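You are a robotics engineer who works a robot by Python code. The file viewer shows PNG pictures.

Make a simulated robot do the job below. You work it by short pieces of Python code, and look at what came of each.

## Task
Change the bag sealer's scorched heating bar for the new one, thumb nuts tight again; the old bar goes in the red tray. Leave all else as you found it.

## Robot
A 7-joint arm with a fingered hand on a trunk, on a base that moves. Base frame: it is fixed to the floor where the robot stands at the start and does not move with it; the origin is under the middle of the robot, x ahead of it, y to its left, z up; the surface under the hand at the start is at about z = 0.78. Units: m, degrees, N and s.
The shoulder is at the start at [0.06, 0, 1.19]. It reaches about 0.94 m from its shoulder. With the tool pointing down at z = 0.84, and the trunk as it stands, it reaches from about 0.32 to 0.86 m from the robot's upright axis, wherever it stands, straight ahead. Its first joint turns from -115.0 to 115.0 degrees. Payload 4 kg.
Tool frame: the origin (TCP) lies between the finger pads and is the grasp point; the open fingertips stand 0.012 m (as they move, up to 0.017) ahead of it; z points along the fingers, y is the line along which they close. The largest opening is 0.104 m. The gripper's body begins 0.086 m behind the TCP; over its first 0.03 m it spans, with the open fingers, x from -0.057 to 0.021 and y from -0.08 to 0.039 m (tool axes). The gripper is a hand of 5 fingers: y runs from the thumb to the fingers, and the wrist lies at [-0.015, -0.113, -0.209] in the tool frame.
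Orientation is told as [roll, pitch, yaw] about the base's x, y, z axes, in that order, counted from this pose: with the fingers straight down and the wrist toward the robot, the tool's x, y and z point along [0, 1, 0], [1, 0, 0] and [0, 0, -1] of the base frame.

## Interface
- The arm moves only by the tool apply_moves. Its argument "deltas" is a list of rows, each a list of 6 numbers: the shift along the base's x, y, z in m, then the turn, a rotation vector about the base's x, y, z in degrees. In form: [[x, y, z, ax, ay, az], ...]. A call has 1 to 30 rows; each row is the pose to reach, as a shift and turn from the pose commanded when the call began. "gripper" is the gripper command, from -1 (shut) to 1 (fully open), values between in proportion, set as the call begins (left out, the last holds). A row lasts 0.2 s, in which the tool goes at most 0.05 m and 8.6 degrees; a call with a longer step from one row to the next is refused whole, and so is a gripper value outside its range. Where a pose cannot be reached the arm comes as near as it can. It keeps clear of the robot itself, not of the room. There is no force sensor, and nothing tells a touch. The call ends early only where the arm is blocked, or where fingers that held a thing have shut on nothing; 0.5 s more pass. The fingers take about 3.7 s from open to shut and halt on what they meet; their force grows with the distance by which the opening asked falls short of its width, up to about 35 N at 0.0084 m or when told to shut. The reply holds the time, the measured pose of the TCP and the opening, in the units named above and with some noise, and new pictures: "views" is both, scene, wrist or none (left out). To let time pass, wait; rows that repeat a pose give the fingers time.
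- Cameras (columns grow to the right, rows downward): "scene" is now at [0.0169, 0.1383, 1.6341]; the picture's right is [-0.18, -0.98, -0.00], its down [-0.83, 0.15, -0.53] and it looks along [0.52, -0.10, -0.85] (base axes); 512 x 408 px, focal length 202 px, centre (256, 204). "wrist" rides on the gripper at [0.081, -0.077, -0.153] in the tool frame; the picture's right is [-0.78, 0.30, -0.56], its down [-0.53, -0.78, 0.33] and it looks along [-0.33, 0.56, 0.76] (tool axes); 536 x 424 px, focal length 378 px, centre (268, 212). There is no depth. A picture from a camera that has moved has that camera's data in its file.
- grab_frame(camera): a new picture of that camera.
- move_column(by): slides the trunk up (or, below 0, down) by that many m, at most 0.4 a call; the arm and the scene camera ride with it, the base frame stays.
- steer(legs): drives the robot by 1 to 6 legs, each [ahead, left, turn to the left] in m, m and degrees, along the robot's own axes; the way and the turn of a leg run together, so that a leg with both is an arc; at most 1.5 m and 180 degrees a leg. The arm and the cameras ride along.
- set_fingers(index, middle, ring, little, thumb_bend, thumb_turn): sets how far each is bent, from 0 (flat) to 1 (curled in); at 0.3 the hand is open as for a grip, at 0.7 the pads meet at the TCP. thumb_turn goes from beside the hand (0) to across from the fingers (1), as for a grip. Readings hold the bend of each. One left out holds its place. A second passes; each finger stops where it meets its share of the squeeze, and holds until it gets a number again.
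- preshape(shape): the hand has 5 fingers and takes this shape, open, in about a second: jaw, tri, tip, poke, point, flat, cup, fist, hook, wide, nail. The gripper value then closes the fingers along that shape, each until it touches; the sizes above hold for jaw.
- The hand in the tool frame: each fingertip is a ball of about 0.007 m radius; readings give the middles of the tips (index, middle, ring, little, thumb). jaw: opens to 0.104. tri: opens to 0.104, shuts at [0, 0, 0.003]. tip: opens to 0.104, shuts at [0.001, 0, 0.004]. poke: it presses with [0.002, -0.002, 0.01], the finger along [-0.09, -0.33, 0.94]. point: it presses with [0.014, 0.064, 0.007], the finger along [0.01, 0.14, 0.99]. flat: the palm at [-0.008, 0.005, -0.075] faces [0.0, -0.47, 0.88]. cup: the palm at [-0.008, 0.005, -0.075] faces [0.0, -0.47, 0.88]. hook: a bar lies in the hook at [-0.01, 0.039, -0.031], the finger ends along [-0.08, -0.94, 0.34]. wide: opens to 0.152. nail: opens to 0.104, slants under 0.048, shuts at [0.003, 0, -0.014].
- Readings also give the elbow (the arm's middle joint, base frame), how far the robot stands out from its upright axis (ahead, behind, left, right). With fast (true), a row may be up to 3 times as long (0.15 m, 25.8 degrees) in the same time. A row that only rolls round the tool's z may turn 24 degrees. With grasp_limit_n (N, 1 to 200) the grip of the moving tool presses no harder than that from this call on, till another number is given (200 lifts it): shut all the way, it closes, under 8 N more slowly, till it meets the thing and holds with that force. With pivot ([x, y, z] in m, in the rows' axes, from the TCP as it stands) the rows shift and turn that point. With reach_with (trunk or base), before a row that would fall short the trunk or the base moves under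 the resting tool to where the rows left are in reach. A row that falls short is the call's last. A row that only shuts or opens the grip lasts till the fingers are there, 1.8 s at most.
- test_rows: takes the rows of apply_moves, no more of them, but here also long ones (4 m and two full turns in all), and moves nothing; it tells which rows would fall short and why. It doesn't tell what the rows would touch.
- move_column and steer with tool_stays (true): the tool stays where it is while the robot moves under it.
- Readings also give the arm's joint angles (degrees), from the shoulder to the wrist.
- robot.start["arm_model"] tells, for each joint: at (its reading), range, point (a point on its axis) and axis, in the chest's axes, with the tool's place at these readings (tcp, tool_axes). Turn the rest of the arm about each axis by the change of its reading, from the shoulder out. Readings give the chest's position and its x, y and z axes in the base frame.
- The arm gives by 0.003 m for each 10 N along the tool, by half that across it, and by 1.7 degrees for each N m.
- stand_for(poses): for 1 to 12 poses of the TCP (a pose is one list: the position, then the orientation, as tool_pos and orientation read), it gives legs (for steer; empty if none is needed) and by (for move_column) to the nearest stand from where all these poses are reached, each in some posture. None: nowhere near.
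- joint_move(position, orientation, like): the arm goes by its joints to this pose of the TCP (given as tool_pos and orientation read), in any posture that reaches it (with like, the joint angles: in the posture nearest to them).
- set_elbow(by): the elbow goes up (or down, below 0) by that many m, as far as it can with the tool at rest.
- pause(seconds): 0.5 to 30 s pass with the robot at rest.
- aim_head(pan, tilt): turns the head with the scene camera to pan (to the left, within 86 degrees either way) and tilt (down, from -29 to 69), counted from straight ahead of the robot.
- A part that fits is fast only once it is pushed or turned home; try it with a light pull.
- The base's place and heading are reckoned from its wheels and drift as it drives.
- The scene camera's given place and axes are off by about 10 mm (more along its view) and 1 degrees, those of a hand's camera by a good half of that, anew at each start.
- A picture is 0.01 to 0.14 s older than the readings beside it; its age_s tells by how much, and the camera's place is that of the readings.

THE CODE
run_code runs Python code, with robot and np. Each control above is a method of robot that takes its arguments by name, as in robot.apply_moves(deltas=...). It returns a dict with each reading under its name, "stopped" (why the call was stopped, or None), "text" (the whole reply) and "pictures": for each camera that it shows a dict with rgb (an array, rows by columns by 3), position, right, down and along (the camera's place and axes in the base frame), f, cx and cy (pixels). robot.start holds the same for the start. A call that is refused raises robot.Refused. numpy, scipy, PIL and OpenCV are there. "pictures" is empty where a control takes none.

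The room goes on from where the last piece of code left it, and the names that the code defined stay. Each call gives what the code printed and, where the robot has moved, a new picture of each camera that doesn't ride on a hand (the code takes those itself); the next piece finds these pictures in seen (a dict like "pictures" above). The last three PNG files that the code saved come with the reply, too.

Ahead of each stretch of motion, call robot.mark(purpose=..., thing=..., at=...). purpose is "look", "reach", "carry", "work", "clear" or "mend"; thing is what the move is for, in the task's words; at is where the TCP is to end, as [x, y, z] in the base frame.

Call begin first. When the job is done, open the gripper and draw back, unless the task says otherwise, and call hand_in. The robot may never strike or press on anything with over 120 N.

Request:
begin()

```text
The code runs in /workdir/runs/start0.
time: 0.0
tool_pos: [0.3356, -0.3108, 1.0505]
orientation: [0.0, 0.2, 0.0]
opening: 0.1037
shape: jaw
bend: [0.3, 0.3, 0.3, 0.3, 0.3, 0.97]
fingertips: [[0.0063, 0.0574, 0.0033], [-0.0112, 0.0592, 0.0042], [-0.0278, 0.0589, -0.0006], [-0.0438, 0.0568, -0.0197], [-0.0003, -0.0595, 0.0017]]
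joint angles: [62.4, 21.1, -1.4, 116.2, -122.1, -40.1, 71.3]
elbow: [0.1167, -0.1119, 1.5153]
trunk travel left (down, up): [-0.77, 0.22]
robot x, y, heading: [0.0006, -0.0019, -0.4]
stands out: [0.411, 0.276, 0.276, 0.382]
chest position: [0.0005, -0.0024, 1.1904]
chest axes: [[1.0, 0.0, -0.0006], [0.0, 1.0, 0.0004], [0.0006, -0.0004, 1.0]]
head pan, tilt: [-10.3, 57.8]
at 0 s; pictures: scene
```

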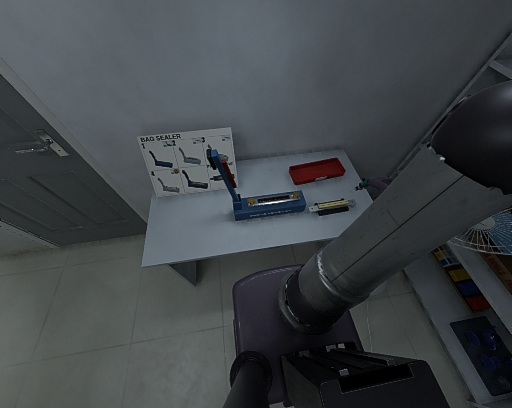

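```python
from PIL import Image
print(robot.start.keys())
print(robot.start['arm_model'])
s=robot.grab_frame(camera='scene'); w=robot.grab_frame(camera='wrist')
S=s['pictures']['scene']; W=w['pictures']['wrist']
print({k:v for k,v in S.items() if k!='rgb'}); print({k:v for k,v in W.items() if k!='rgb'})
def crop(P,box,k,name):
    im=Image.fromarray(P['rgb'].astype(np.uint8)).crop(box); im=im.resize((im.width*k,im.height*k),Image.BICUBIC); im.save(name)
crop(S,(130,110,400,280),5,'a.png')
crop(S,(130,120,245,205),10,'b.png')
crop(W,(0,0,536,424),2,'c.png')
```

```text
dict_keys(['stopped', 'text', 'time', 'tool_pos', 'orientation', 'opening', 'shape', 'bend', 'fingertips', 'joint angles', 'elbow', 'trunk travel left (down, up)', 'robot x, y, heading', 'stands out', 'chest position', 'chest axes', 'head pan, tilt', 'pictures', 'arm_model'])
{'at': [62.38, 21.13, -1.43, 116.25, -122.07, -40.1, 71.27], 'range': [[-112.0, 112.0], [-18.0, 155.0], [-147.0, 147.0], [2.0, 152.0], [-164.0, 164.0], [-115.0, 115.0], [-172.0, 172.0]], 'point': [[0.0593, 0.0004, -0.0999], [0.0593, 0.0005, 0.0001], [0.0768, -0.033, 0.0981], [0.1176, -0.1112, 0.3267], [0.1506, -0.1796, 0.2443], [0.2206, -0.3248, 0.0693], [0.2627, -0.3249, 0.0134]], 'axis': [[0.0006, -0.0004, -1.0], [0.886, 0.4636, 0.0003], [0.1666, -0.319, 0.933], [0.8966, 0.4428, -0.0086], [0.2944, -0.6105, -0.7353], [-0.7564, 0.3213, -0.5697], [0.6014, -0.0006, -0.7989]], 'slides': [False, False, False, False, False, False, False], 'tcp': [0.334, -0.31, -0.1399], 'tool_axes': [[0.0005, 1.0, -0.0003], [1.0, -0.0005, -0.0005], [-0.0005, -0.0003, -1.0]]}
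{'position': array([0.0169, 0.1383, 1.6341]), 'right': array([-1.796e-01, -9.837e-01, -3.000e-04]), 'down': array([-0.833 ,  0.1522, -0.5319]), 'along': array([ 0.5233, -0.0953, -0.8468]), 'f': 202.5, 'cx': 256.0, 'cy': 204.0, 'age_s': 0.048}
{'position': array([ 0.2578, -0.2295,  1.2031]), 'right': array([ 0.2971, -0.7761,  0.5562]), 'down': array([-0.7771, -0.5351, -0.3316]), 'along': array([ 0.5549, -0.3337, -0.762 ]), 'f': 377.7, 'cx': 268.0, 'cy': 212.0, 'age_s': 0.037}
at 0 s; pictures: a.png, b.png, c.png
```

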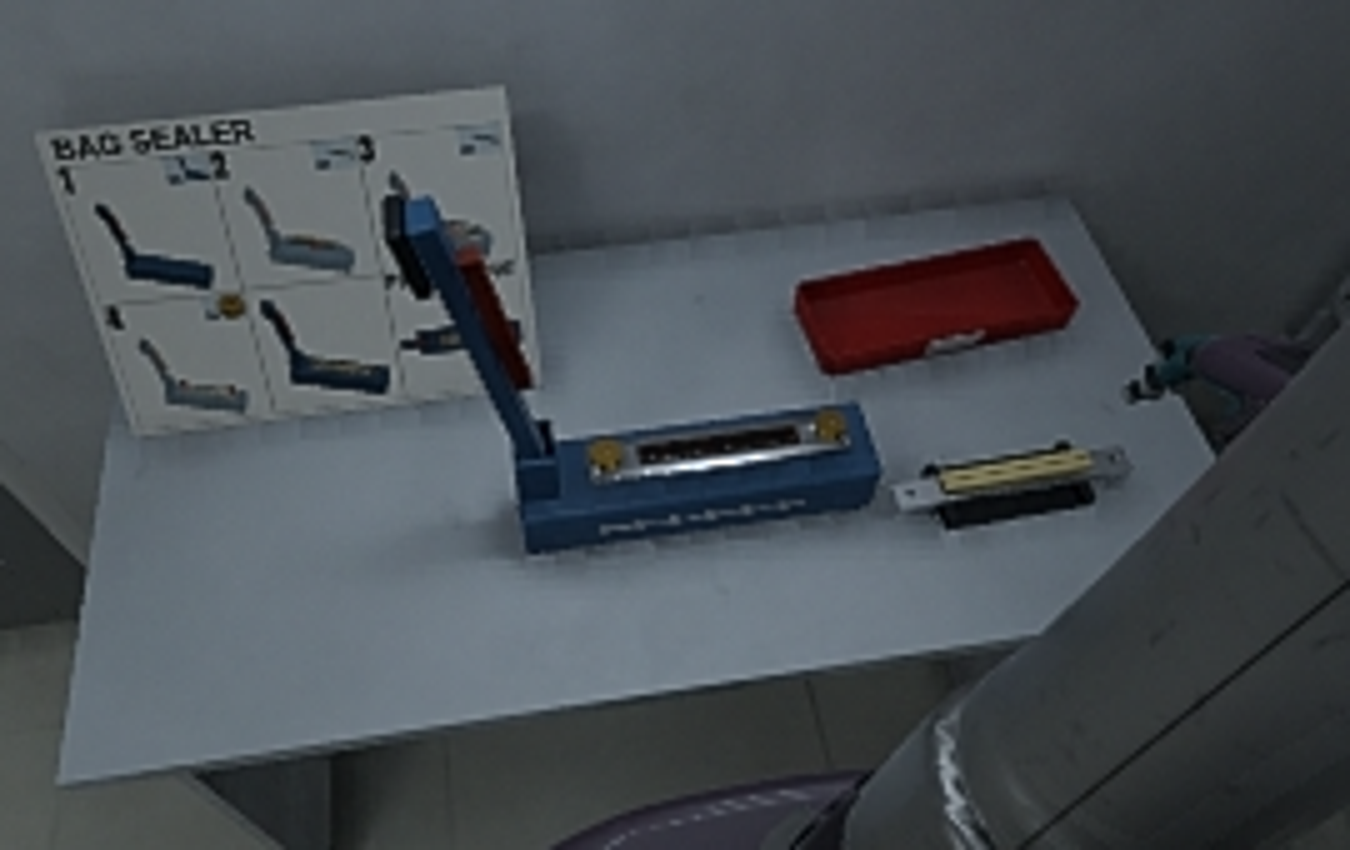

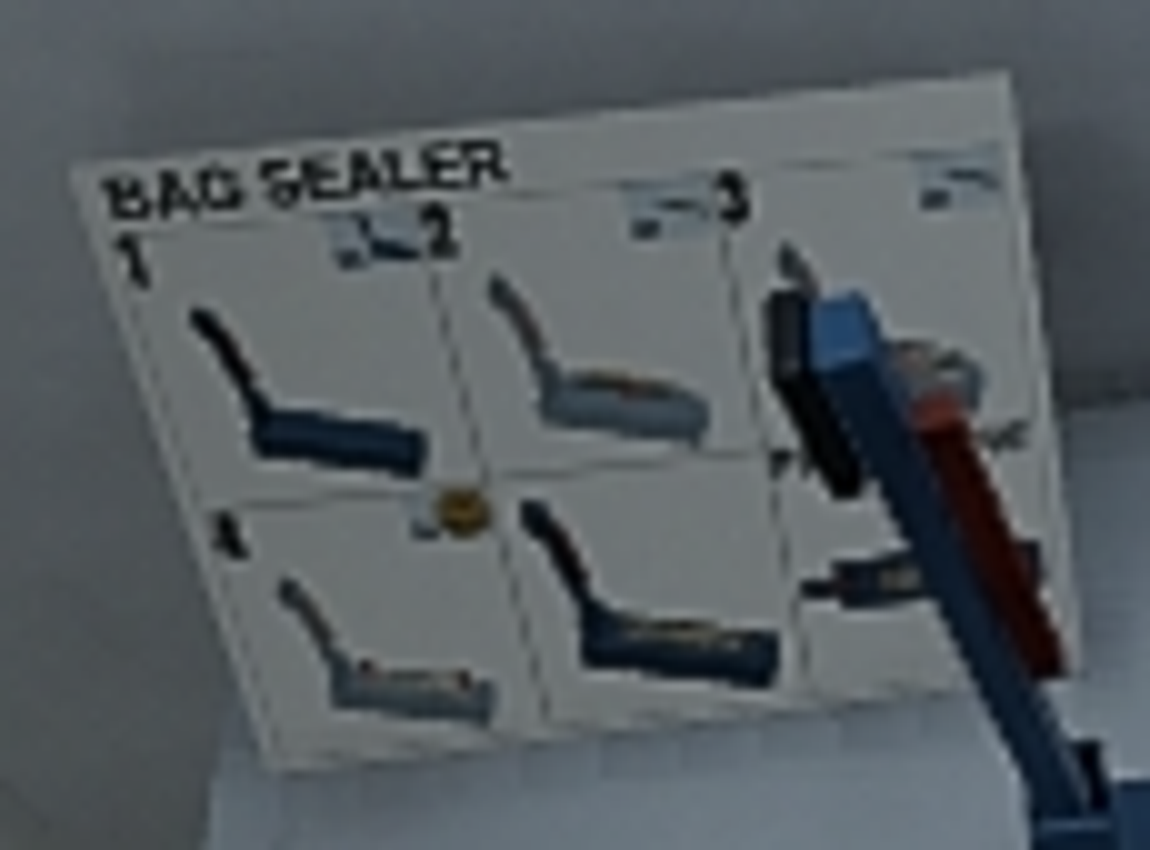

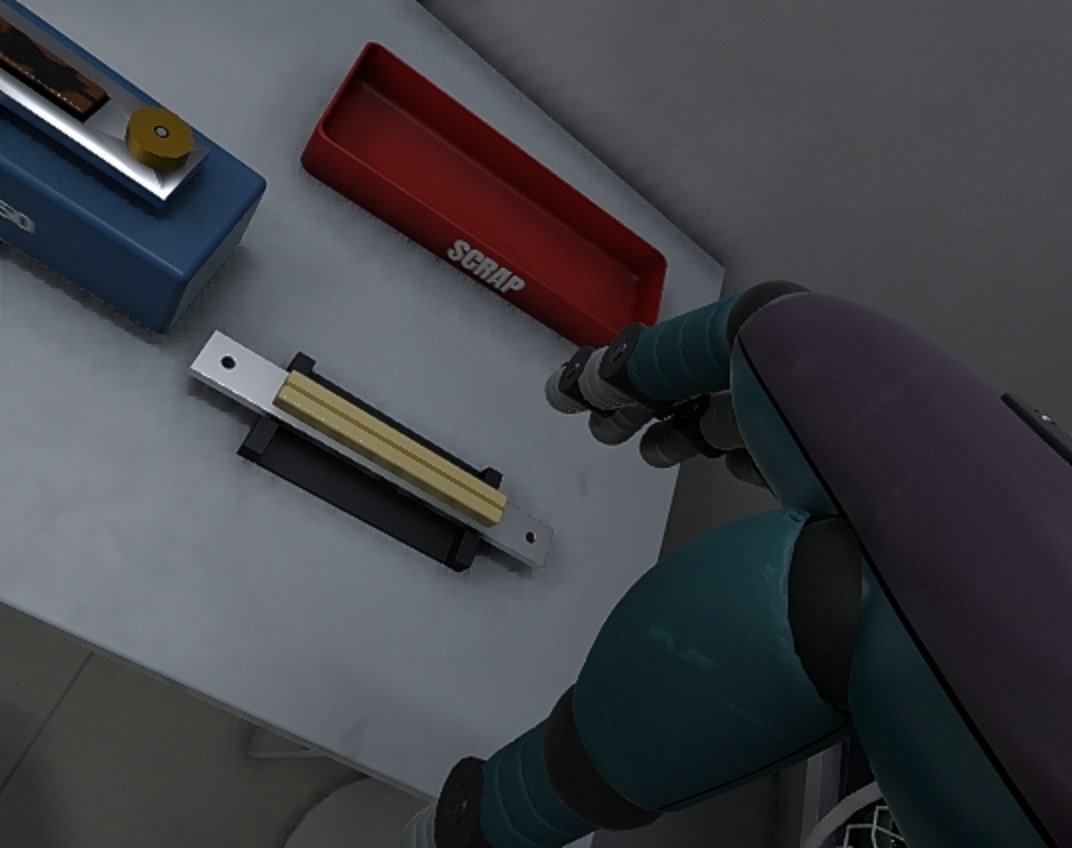

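```python
import cv2, time
from scipy.spatial.transform import Rotation as Rot
def avg(cam,n=8):
    Ps=[robot.grab_frame(camera=cam)['pictures'][cam] for _ in range(n)]
    P=dict(Ps[-1]); P['rgb']=np.mean([p['rgb'].astype(float) for p in Ps],0)
    for k in ['position','right','down','along']: P[k]=np.mean([p[k] for p in Ps],0)
    return P
def crop(P,box,k,name,gain=1.0,grid=0):
    a=np.clip(P['rgb']*gain,0,255).astype(np.uint8)
    im=np.array(Image.fromarray(a).crop(box))
    im=cv2.resize(im,None,fx=k,fy=k,interpolation=cv2.INTER_CUBIC)
    if grid:
        for u in range((box[0]//grid+1)*grid,box[2],grid):
            x=int((u-box[0]+.5)*k); cv2.line(im,(x,0),(x,8),(255,255,0),1); cv2.putText(im,str(u),(x-12,22),0,.4,(255,255,0),1)
        for v in range((box[1]//grid+1)*grid,box[3],grid):
            y=int((v-box[1]+.5)*k); cv2.line(im,(0,y),(8,y),(255,255,0),1); cv2.putText(im,str(v),(10,y+4),0,.4,(255,255,0),1)
    if name: Image.fromarray(im).save(name)
    return im
def ray(P,u,v):
    d=np.array(P['along'])+np.array(P['right'])*(u-P['cx'])/P['f']+np.array(P['down'])*(v-P['cy'])/P['f']
    return np.array(P['position']),d/np.linalg.norm(d)
def onz(P,u,v,z):
    o,d=ray(P,u,v); return o+d*(z-o[2])/d[2]
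def proj(P,X):
    d=np.array(X)-P['position']; z=d@P['along']
    return np.stack([P['cx']+P['f']*(d@P['right'])/z,P['cy']+P['f']*(d@P['down'])/z],-1)
def tri(obs):
    A=np.zeros((3,3));b=np.zeros(3);R=[ray(*o) for o in obs]
    for o,d in R:
        M=np.eye(3)-np.outer(d,d);A+=M;b+=M@o
    X=np.linalg.solve(A,b)
    return X,[round(float(np.linalg.norm(np.cross(X-o,d))),4) for o,d in R]
np.set_printoptions(precision=4,suppress=True,linewidth=150)
S0=avg('scene',16);W0=avg('wrist',12)
crop(S0,(225,150,365,230),9,'a.png',1.5,10)
crop(S0,(130,120,245,205),10,'b.png',1.8)
crop(W0,(0,0,300,300),4,'c.png',1.4,20)
```

```text
at 0 s; pictures: a.png, b.png, c.png
```

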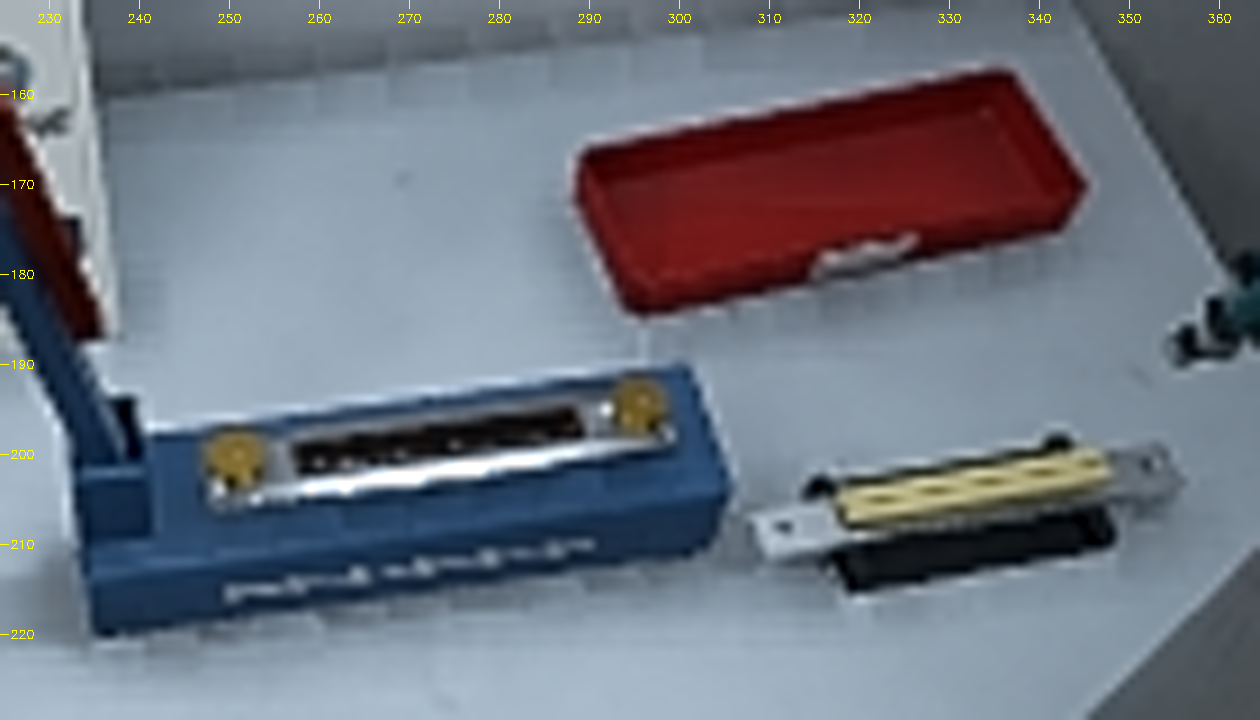

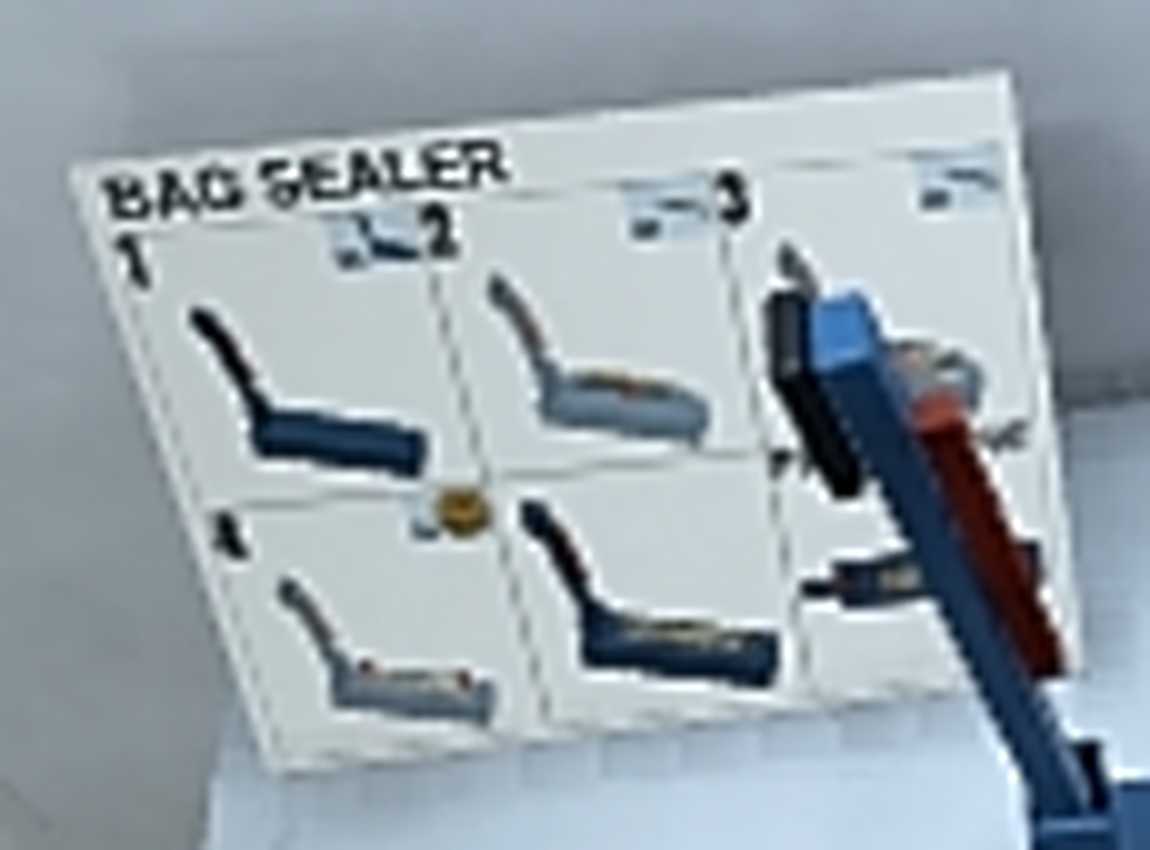

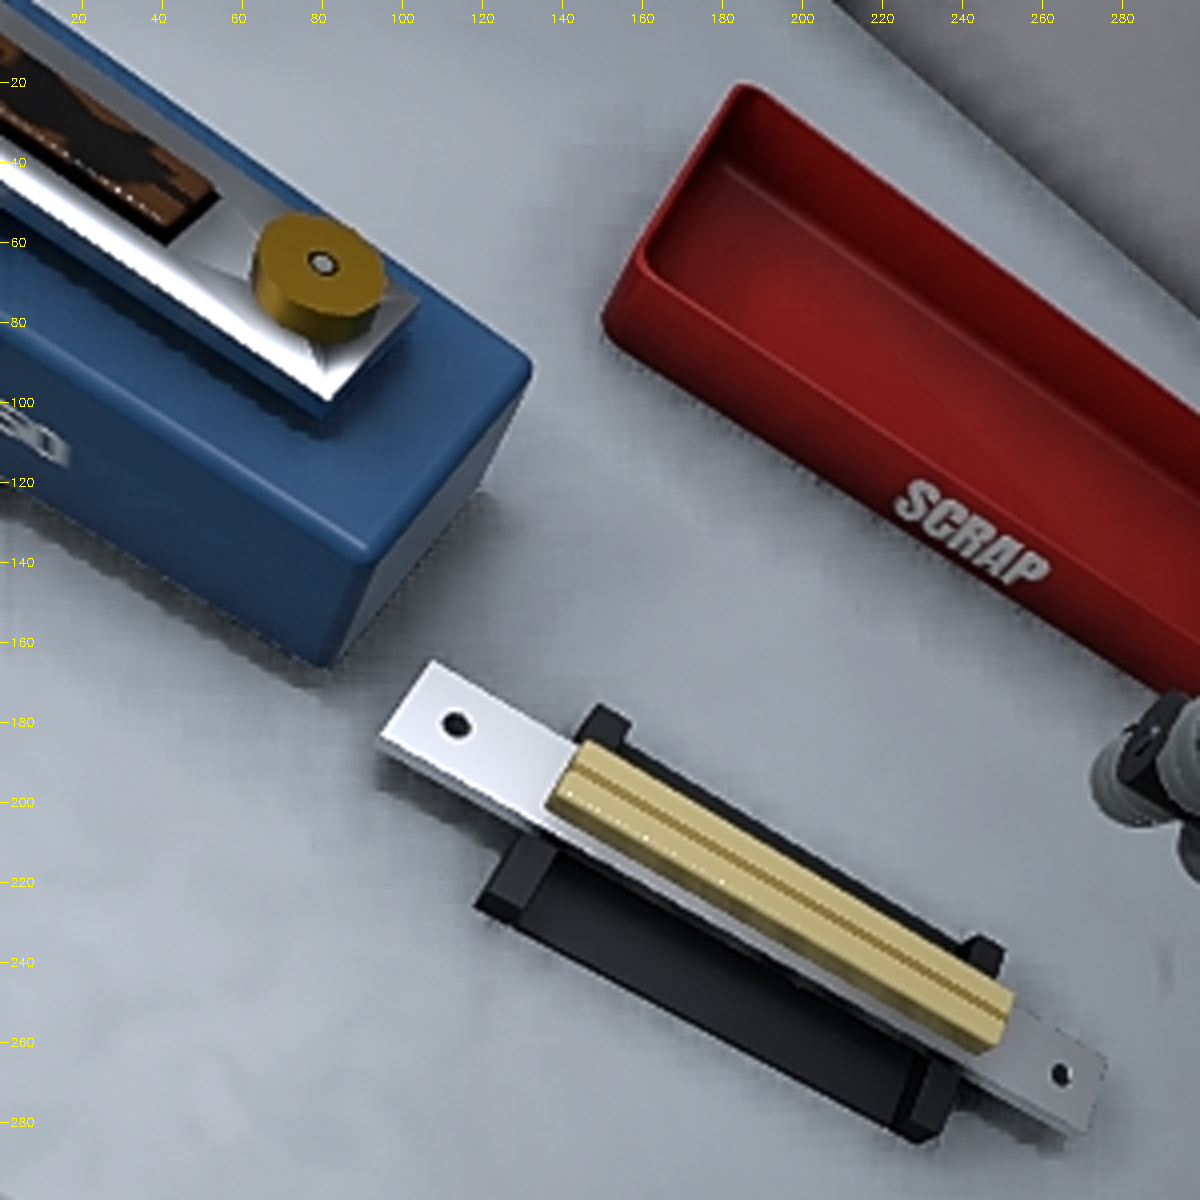

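```python
def sp(x,y): return (225+x/9-.5,150+y/9-.5)
def wp(x,y): return (x/4-.5,y/4-.5)
pairs={'nutR':(sp(640,402),wp(323,264)),'holeL':(sp(785,527),wp(457,724)),'holeR':(sp(1152,464),wp(1061,1075)),
'sealer FR bottom':(sp(718,551),wp(322,667)),'sealer FR top':(sp(727,488),wp(368,555)),'sealer BR top':(sp(690,367),wp(532,365)),
'standFL':(sp(845,592),wp(478,910)),'standFR':(sp(1113,545),wp(920,1143)),'trayBLtop':(sp(581,150),wp(743,85))}
for k,(a,b) in pairs.items(): print(k,tri([(S0,*a),(W0,*b)]))
for z in [.84,.85,.86,.87]: print(z,onz(S0,*sp(236,454),z),onz(S0,*sp(640,402),z),onz(W0,*wp(323,264),z))
for p in [(141.5,266),(344,149.5),(156,197),(237,187),(330,237)]: print(onz(S0,*p,.78))
```

```text
nutR (array([ 0.5095, -0.1358,  0.8748]), [0.0032, 0.0032])
holeL (array([ 0.4675, -0.2177,  0.7938]), [0.0022, 0.0022])
holeR (array([ 0.4796, -0.4395,  0.7797]), [0.0042, 0.0042])
sealer FR bottom (array([ 0.4642, -0.1807,  0.7859]), [0.0027, 0.0027])
sealer FR top (array([ 0.4732, -0.1783,  0.8355]), [0.0023, 0.0023])
sealer BR top (array([ 0.5469, -0.1801,  0.8436]), [0.0033, 0.0033])
standFL (array([ 0.4391, -0.2514,  0.7579]), [0.0007, 0.0007])
standFR (array([ 0.4478, -0.4147,  0.7477]), [0.0027, 0.0027])
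trayBLtop (array([ 0.7248, -0.1718,  0.8223]), [0.002, 0.002])
0.84 [0.5342 0.0692 0.84  ] [ 0.5282 -0.1471  0.84  ] [ 0.5406 -0.1259  0.84  ]
0.85 [0.5277 0.0701 0.85  ] [ 0.5217 -0.1435  0.85  ] [ 0.5328 -0.1287  0.85  ]
0.86 [0.5212 0.071  0.86  ] [ 0.5153 -0.1399  0.86  ] [ 0.525  -0.1316  0.86  ]
0.87 [0.5146 0.0719 0.87  ] [ 0.5089 -0.1363  0.87  ] [ 0.5172 -0.1344  0.87  ]
[0.3298 0.5677 0.78  ]
[ 0.8293 -0.5459  0.78  ]
[0.6777 0.5355 0.78  ]
[0.6665 0.1215 0.78  ]
[ 0.3114 -0.2551  0.78  ]
at 0 s; pictures: none, as the robot has not moved
```

```python
rs=[robot.grab_frame(camera='wrist') for _ in range(12)]
print(rs[0]['text'])
print(rs[0].keys())
for k in ['tool_pos','orientation','opening','fingertips','joint angles']:
    if k in rs[0]:
        a=np.array([r[k] for r in rs]); print(k,a.mean(0),a.std(0))
a=np.array([r['pictures']['wrist']['position'] for r in rs]);print(a.mean(0),a.std(0))
p0=np.array(robot.start['tool_pos'])
for nm,T in [('R',[.515,-.135,.865]),('L',[.515,.07,.865])]:
    d=np.array(T)-p0
    for sg in [-1,1]:
        rows=[[*d,0,0,0]]+[[*d,0,0,sg*a] for a in range(20,320,20)]
        try:
            r=robot.test_rows(deltas=rows); print(nm,sg,r['text'])
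        except Exception as e: print(e)
```

```text
taken
dict_keys(['stopped', 'text', 'taken', 'pictures'])
[ 0.2578 -0.2295  1.2031] [0. 0. 0.]
R -1 would fall short: row 13, 14, 15, 16 (row 13: joint 6, 7 at its end (1 is at the shoulder); short by 0.001 m and 13.0 degrees; another posture of the arm reaches the last pose; with reach_with the robot looks for a place from which the rows are in reach)
fingertips at the last pose, as now bent (base frame): [[0.538, -0.081, 0.862], [0.553, -0.089, 0.861], [0.568, -0.098, 0.865], [0.58, -0.107, 0.884], [0.485, -0.186, 0.863]]
R 1 every row is in reach
fingertips at the last pose, as now bent (base frame): [[0.548, -0.182, 0.862], [0.534, -0.191, 0.861], [0.519, -0.2, 0.865], [0.505, -0.205, 0.884], [0.485, -0.083, 0.863]]
L -1 would fall short: row 12, 13, 14, 15, 16 (row 12: joint 6, 7 at its end (1 is at the shoulder); short by 0.002 m and 15.0 degrees; another posture of the arm reaches the last pose; with reach_with the robot looks for a place from which the rows are in reach)
fingertips at the last pose, as now bent (base frame): [[0.538, 0.124, 0.862], [0.553, 0.116, 0.861], [0.568, 0.107, 0.865], [0.58, 0.098, 0.884], [0.485, 0.019, 0.863]]
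L 1 every row is in reach
fingertips at the last pose, as now bent (base frame): [[0.548, 0.023, 0.862], [0.534, 0.014, 0.861], [0.519, 0.005, 0.865], [0.505, 0.0, 0.884], [0.485, 0.122, 0.863]]
at 0 s; pictures: scene
```

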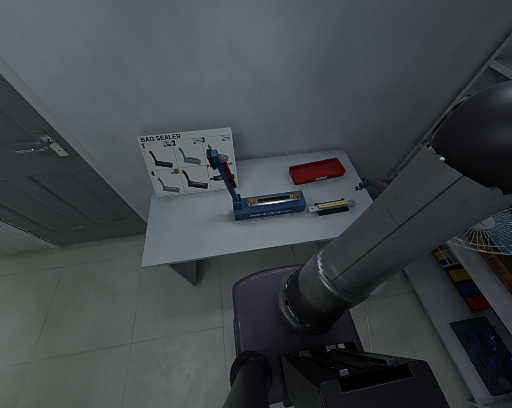

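```python
import pickle
cmd={'p':np.array([0.335,-0.311,1.0505]),'R':Rot.identity(),'yaw':0.0}
LOG=[]; V={'W0':W0}
R0=np.array([[0,1,0],[1,0,0],[0,0,-1.]]).T
def show(r):
    print('stopped:',r['stopped'],'| t',r['time'],'pos',r['tool_pos'],'ori',r['orientation'],'open',r['opening'],'bend',r['bend'])
    print('  tips',r['fingertips'],'\n  q',r['joint angles'],'elbow',r['elbow'],'cmd',cmd['p'],round(cmd['yaw'],1))
def send(poses,**kw):
    # poses: list of (x,y,z,yaw), absolute
    r=None
    for i in range(0,len(poses),30):
        ch=poses[i:i+30]
        rows=[[*(np.array(q[:3])-cmd['p']),0,0,q[3]-cmd['yaw']] for q in ch]
        rows=[[float(x) for x in q] for q in rows]
        r=robot.apply_moves(deltas=rows,**kw); kw={k:v for k,v in kw.items() if k=='fast'}
        cmd['p']=np.array(ch[-1][:3],float);cmd['yaw']=float(ch[-1][3])
        LOG.append((cmd['p'].copy(),cmd['yaw'],{k:v for k,v in r.items() if k!='pictures'}))
        if r['stopped']: print('STOPPED',r['text']); break
    return r
def path(wps,v=0.03,w=8.0):
    out=[];a=np.array([*cmd['p'],cmd['yaw']])
    for q in wps:
        vv=q[4] if len(q)>4 else v
        b=np.array(q[:4],float)
        n=max(1,int(np.ceil(max(np.linalg.norm(b[:3]-a[:3])/vv,abs(b[3]-a[3])/w)-1e-9)))
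        out+=[a+(b-a)*(i+1)/n for i in range(n)];a=b
    return out
def go(wps,v=0.03,w=8.0,**kw):
    r=send(path(wps,v,w),**kw);show(r);return r
def snap(name,n=6):
    P=avg('wrist',n);P['read']=LOG[-1][2];P['cmd']=(cmd['p'].copy(),cmd['yaw']);V[name]=P;return P
W0['read']={k:v for k,v in robot.start.items() if k!='pictures'};W0['cmd']=(cmd['p'].copy(),0.)
robot.mark(purpose='reach',thing='right thumb nut',at=[0.515,-0.135,0.865])
r=robot.preshape(shape='tri');show(r)
r=go([(0.45,-0.17,1.0,-35)])
P=snap('W1');crop(P,(0,0,536,424),2,'a.png',1.4,20)
```

```text
stopped: None | t 0.9 pos [0.3352, -0.3111, 1.0501] ori [0.1, 0.2, 0.0] open 0.102 bend [0.31, 0.3, 0.92, 0.92, 0.3, 0.97]
  tips [[0.0084, 0.0573, 0.0037], [-0.0084, 0.0598, 0.0044], [-0.0256, -0.0068, -0.0501], [-0.0363, -0.0092, -0.055], [-0.0003, -0.0595, 0.0017]] 
  q [62.4, 21.2, -1.5, 116.2, -122.1, -40.1, 71.2] elbow [0.1156, -0.1112, 1.5166] cmd [ 0.335  -0.311   1.0505] 0.0
stopped: None | t 3.0 pos [0.4503, -0.1693, 0.9969] ori [0.2, 0.0, -35.1] open 0.102 bend [0.31, 0.3, 0.95, 0.96, 0.3, 0.97]
  tips [[0.0084, 0.0573, 0.0037], [-0.0084, 0.0598, 0.0044], [-0.0251, -0.0069, -0.0547], [-0.0369, -0.0082, -0.0612], [0.0005, -0.0603, 0.0026]] 
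  q [-1.8, 25.5, -26.9, 127.3, -15.6, -6.6, 32.1] elbow [0.2094, 0.0042, 1.5039] cmd [ 0.45 -0.17  1.  ] -35.0
at 3 s; pictures: scene, a.png
```

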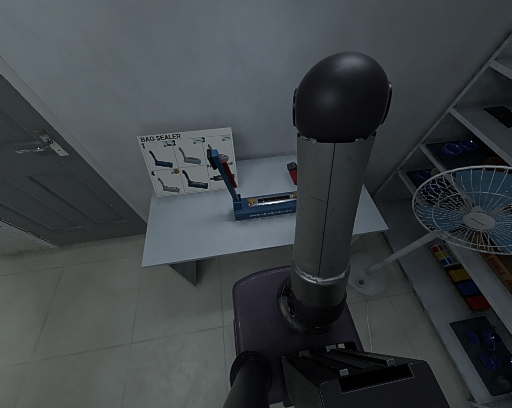

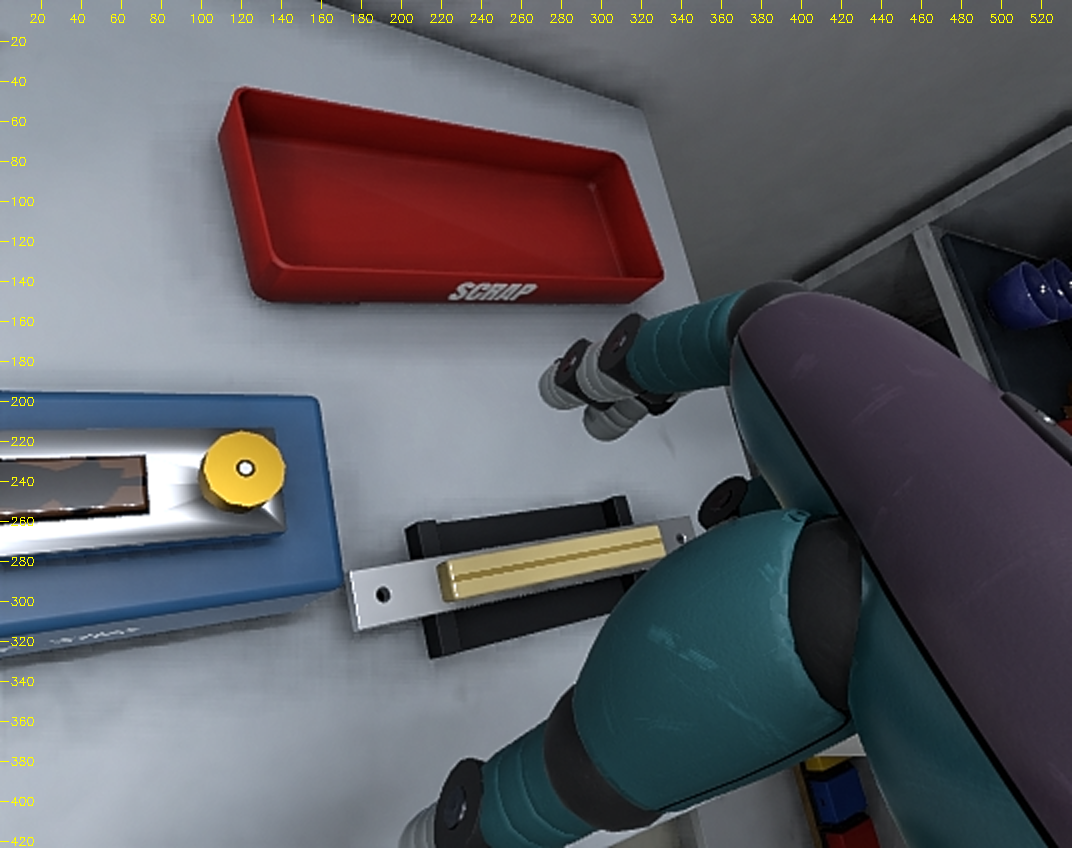

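```python
print({k:v for k,v in V['W1'].items() if k not in('rgb','read')})
r=go([(0.50,-0.14,0.965,-80)])
P=snap('W2');crop(P,(0,0,536,424),2,'a.png',1.4,20)
print({k:v for k,v in P.items() if k not in('rgb','read')})
r=go([(0.515,-0.135,0.925,-120)])
P=snap('W3');crop(P,(0,0,536,424),2,'b.png',1.4,20)
print({k:v for k,v in P.items() if k not in('rgb','read')})
```

```text
{'position': array([ 0.4335, -0.0591,  1.1509]), 'right': array([-0.2047, -0.8055,  0.556 ]), 'down': array([-0.9431,  0.0103, -0.3323]), 'along': array([ 0.2619, -0.5924, -0.7618]), 'f': 377.7, 'cx': 268.0, 'cy': 212.0, 'age_s': 0.041, 'cmd': (array([ 0.45, -0.17,  1.  ]), -35.0)}
stopped: None | t 4.8 pos [0.5008, -0.1365, 0.9634] ori [0.2, 0.1, -79.9] open 0.102 bend [0.31, 0.3, 0.95, 0.96, 0.3, 0.97]
  tips [[0.0084, 0.0573, 0.0037], [-0.0084, 0.0598, 0.0044], [-0.0251, -0.0069, -0.0547], [-0.0369, -0.0082, -0.0612], [0.0005, -0.0603, 0.0026]] 
  q [-38.8, 55.7, -56.8, 109.2, 17.3, 25.7, 65.7] elbow [0.2852, 0.1811, 1.3877] cmd [ 0.5   -0.14   0.965] -80.0
{'position': array([ 0.5669, -0.0489,  1.1155]), 'right': array([-0.7135, -0.4274,  0.5553]), 'down': array([-0.6613,  0.6728, -0.3317]), 'along': array([-0.2318, -0.6038, -0.7626]), 'f': 377.7, 'cx': 268.0, 'cy': 212.0, 'age_s': 0.025, 'cmd': (array([ 0.5  , -0.14 ,  0.965]), -80.0)}
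stopped: None | t 6.9 pos [0.5156, -0.1326, 0.9244] ori [0.1, 0.3, -120.2] open 0.102 bend [0.31, 0.3, 0.95, 0.96, 0.3, 0.97]
  tips [[0.0084, 0.0573, 0.0037], [-0.0084, 0.0598, 0.0044], [-0.0251, -0.0069, -0.0547], [-0.0369, -0.0082, -0.0612], [0.0005, -0.0603, 0.0026]] 
  q [-34.1, 72.0, -59.9, 88.7, 26.6, 59.4, 97.1] elbow [0.3374, 0.1851, 1.2973] cmd [ 0.515 -0.135  0.925] -120.0
{'position': array([ 0.6222, -0.1087,  1.0761]), 'right': array([-0.8212,  0.132 ,  0.5551]), 'down': array([-0.0718,  0.9412, -0.3301]), 'along': array([-0.5661, -0.311 , -0.7634]), 'f': 377.7, 'cx': 268.0, 'cy': 212.0, 'age_s': 0.03, 'cmd': (array([ 0.515, -0.135,  0.925]), -120.0)}
at 7 s; pictures: scene, a.png, b.png
```

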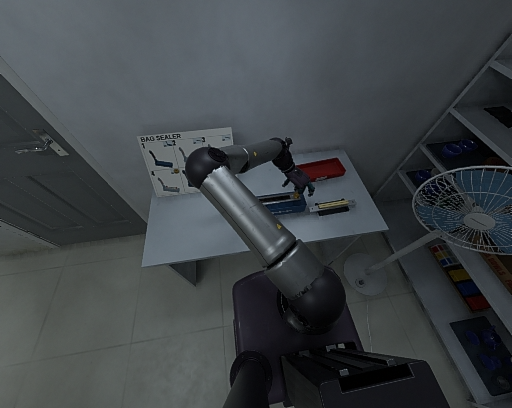

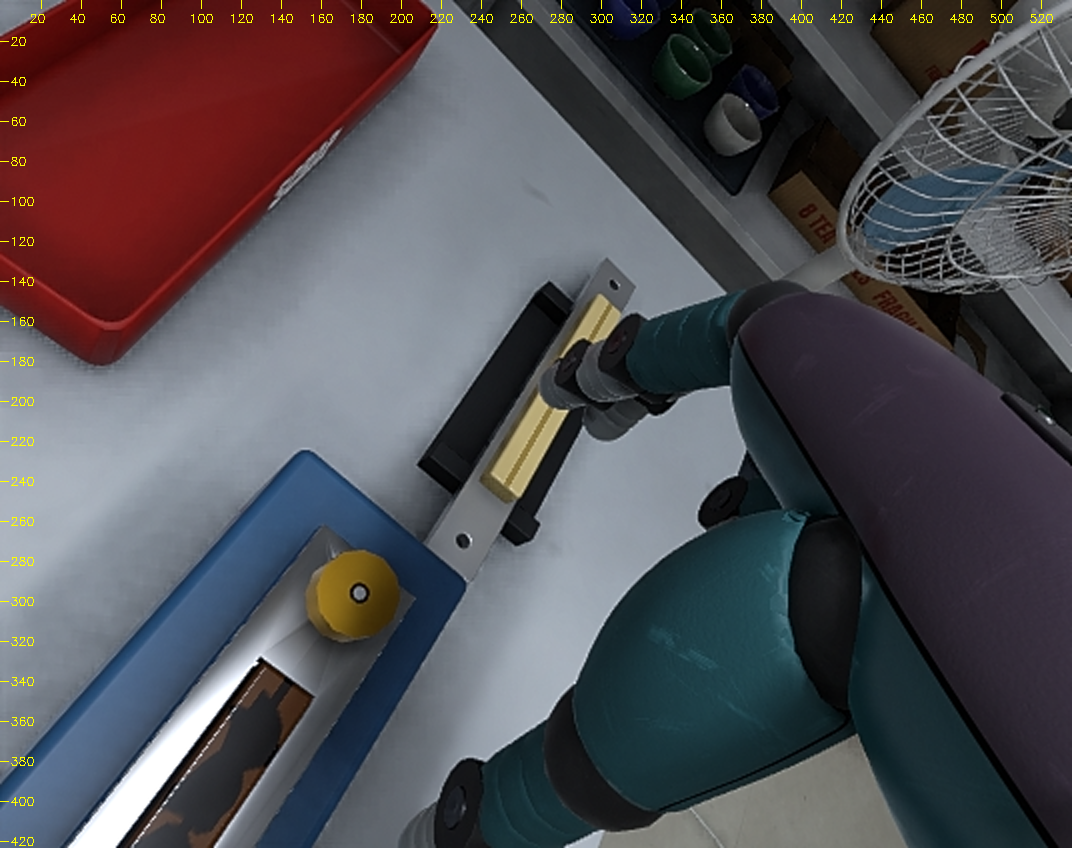

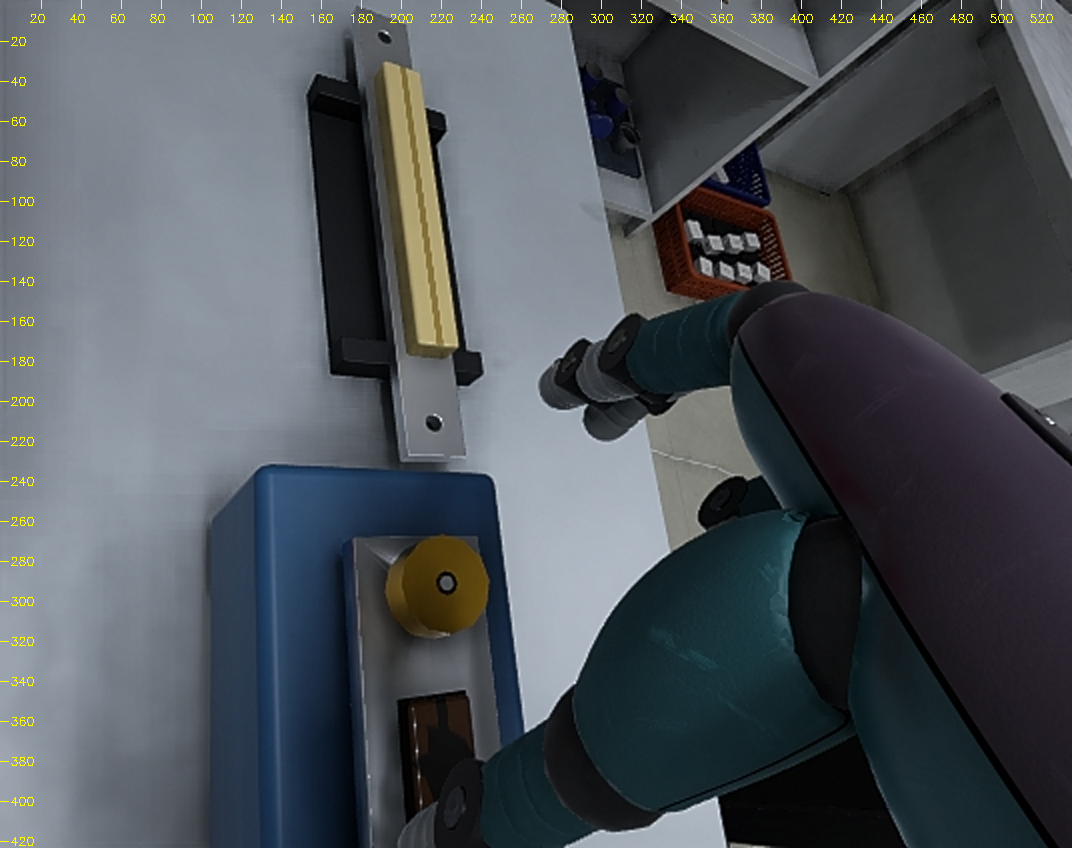

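```python
def onplane(P,u,v,ax,val):
    o,d=ray(P,u,v); return o+d*(val-o[ax])/d[ax]
print('lever top',onplane(S0,214.5,153.5,0,.515),'red top',onplane(S0,223.5,161,0,.515),'red bottom',onplane(S0,235,187,0,.51),'hinge',onplane(S0,241,202,0,.495))
crop(V['W1'],(0,180,240,340),5,'a.png',1.5,20)
crop(V['W2'],(100,200,300,380),6,'b.png',1.7,20)
crop(V['W3'],(100,160,280,380),6,'c.png',2,20)
```

```text
lever top [0.515  0.1826 1.1709] red top [0.515  0.159  1.1327] red bottom [0.51   0.1334 0.9877] hinge [0.495  0.1173 0.8956]
at 7 s; pictures: a.png, b.png, c.png
```

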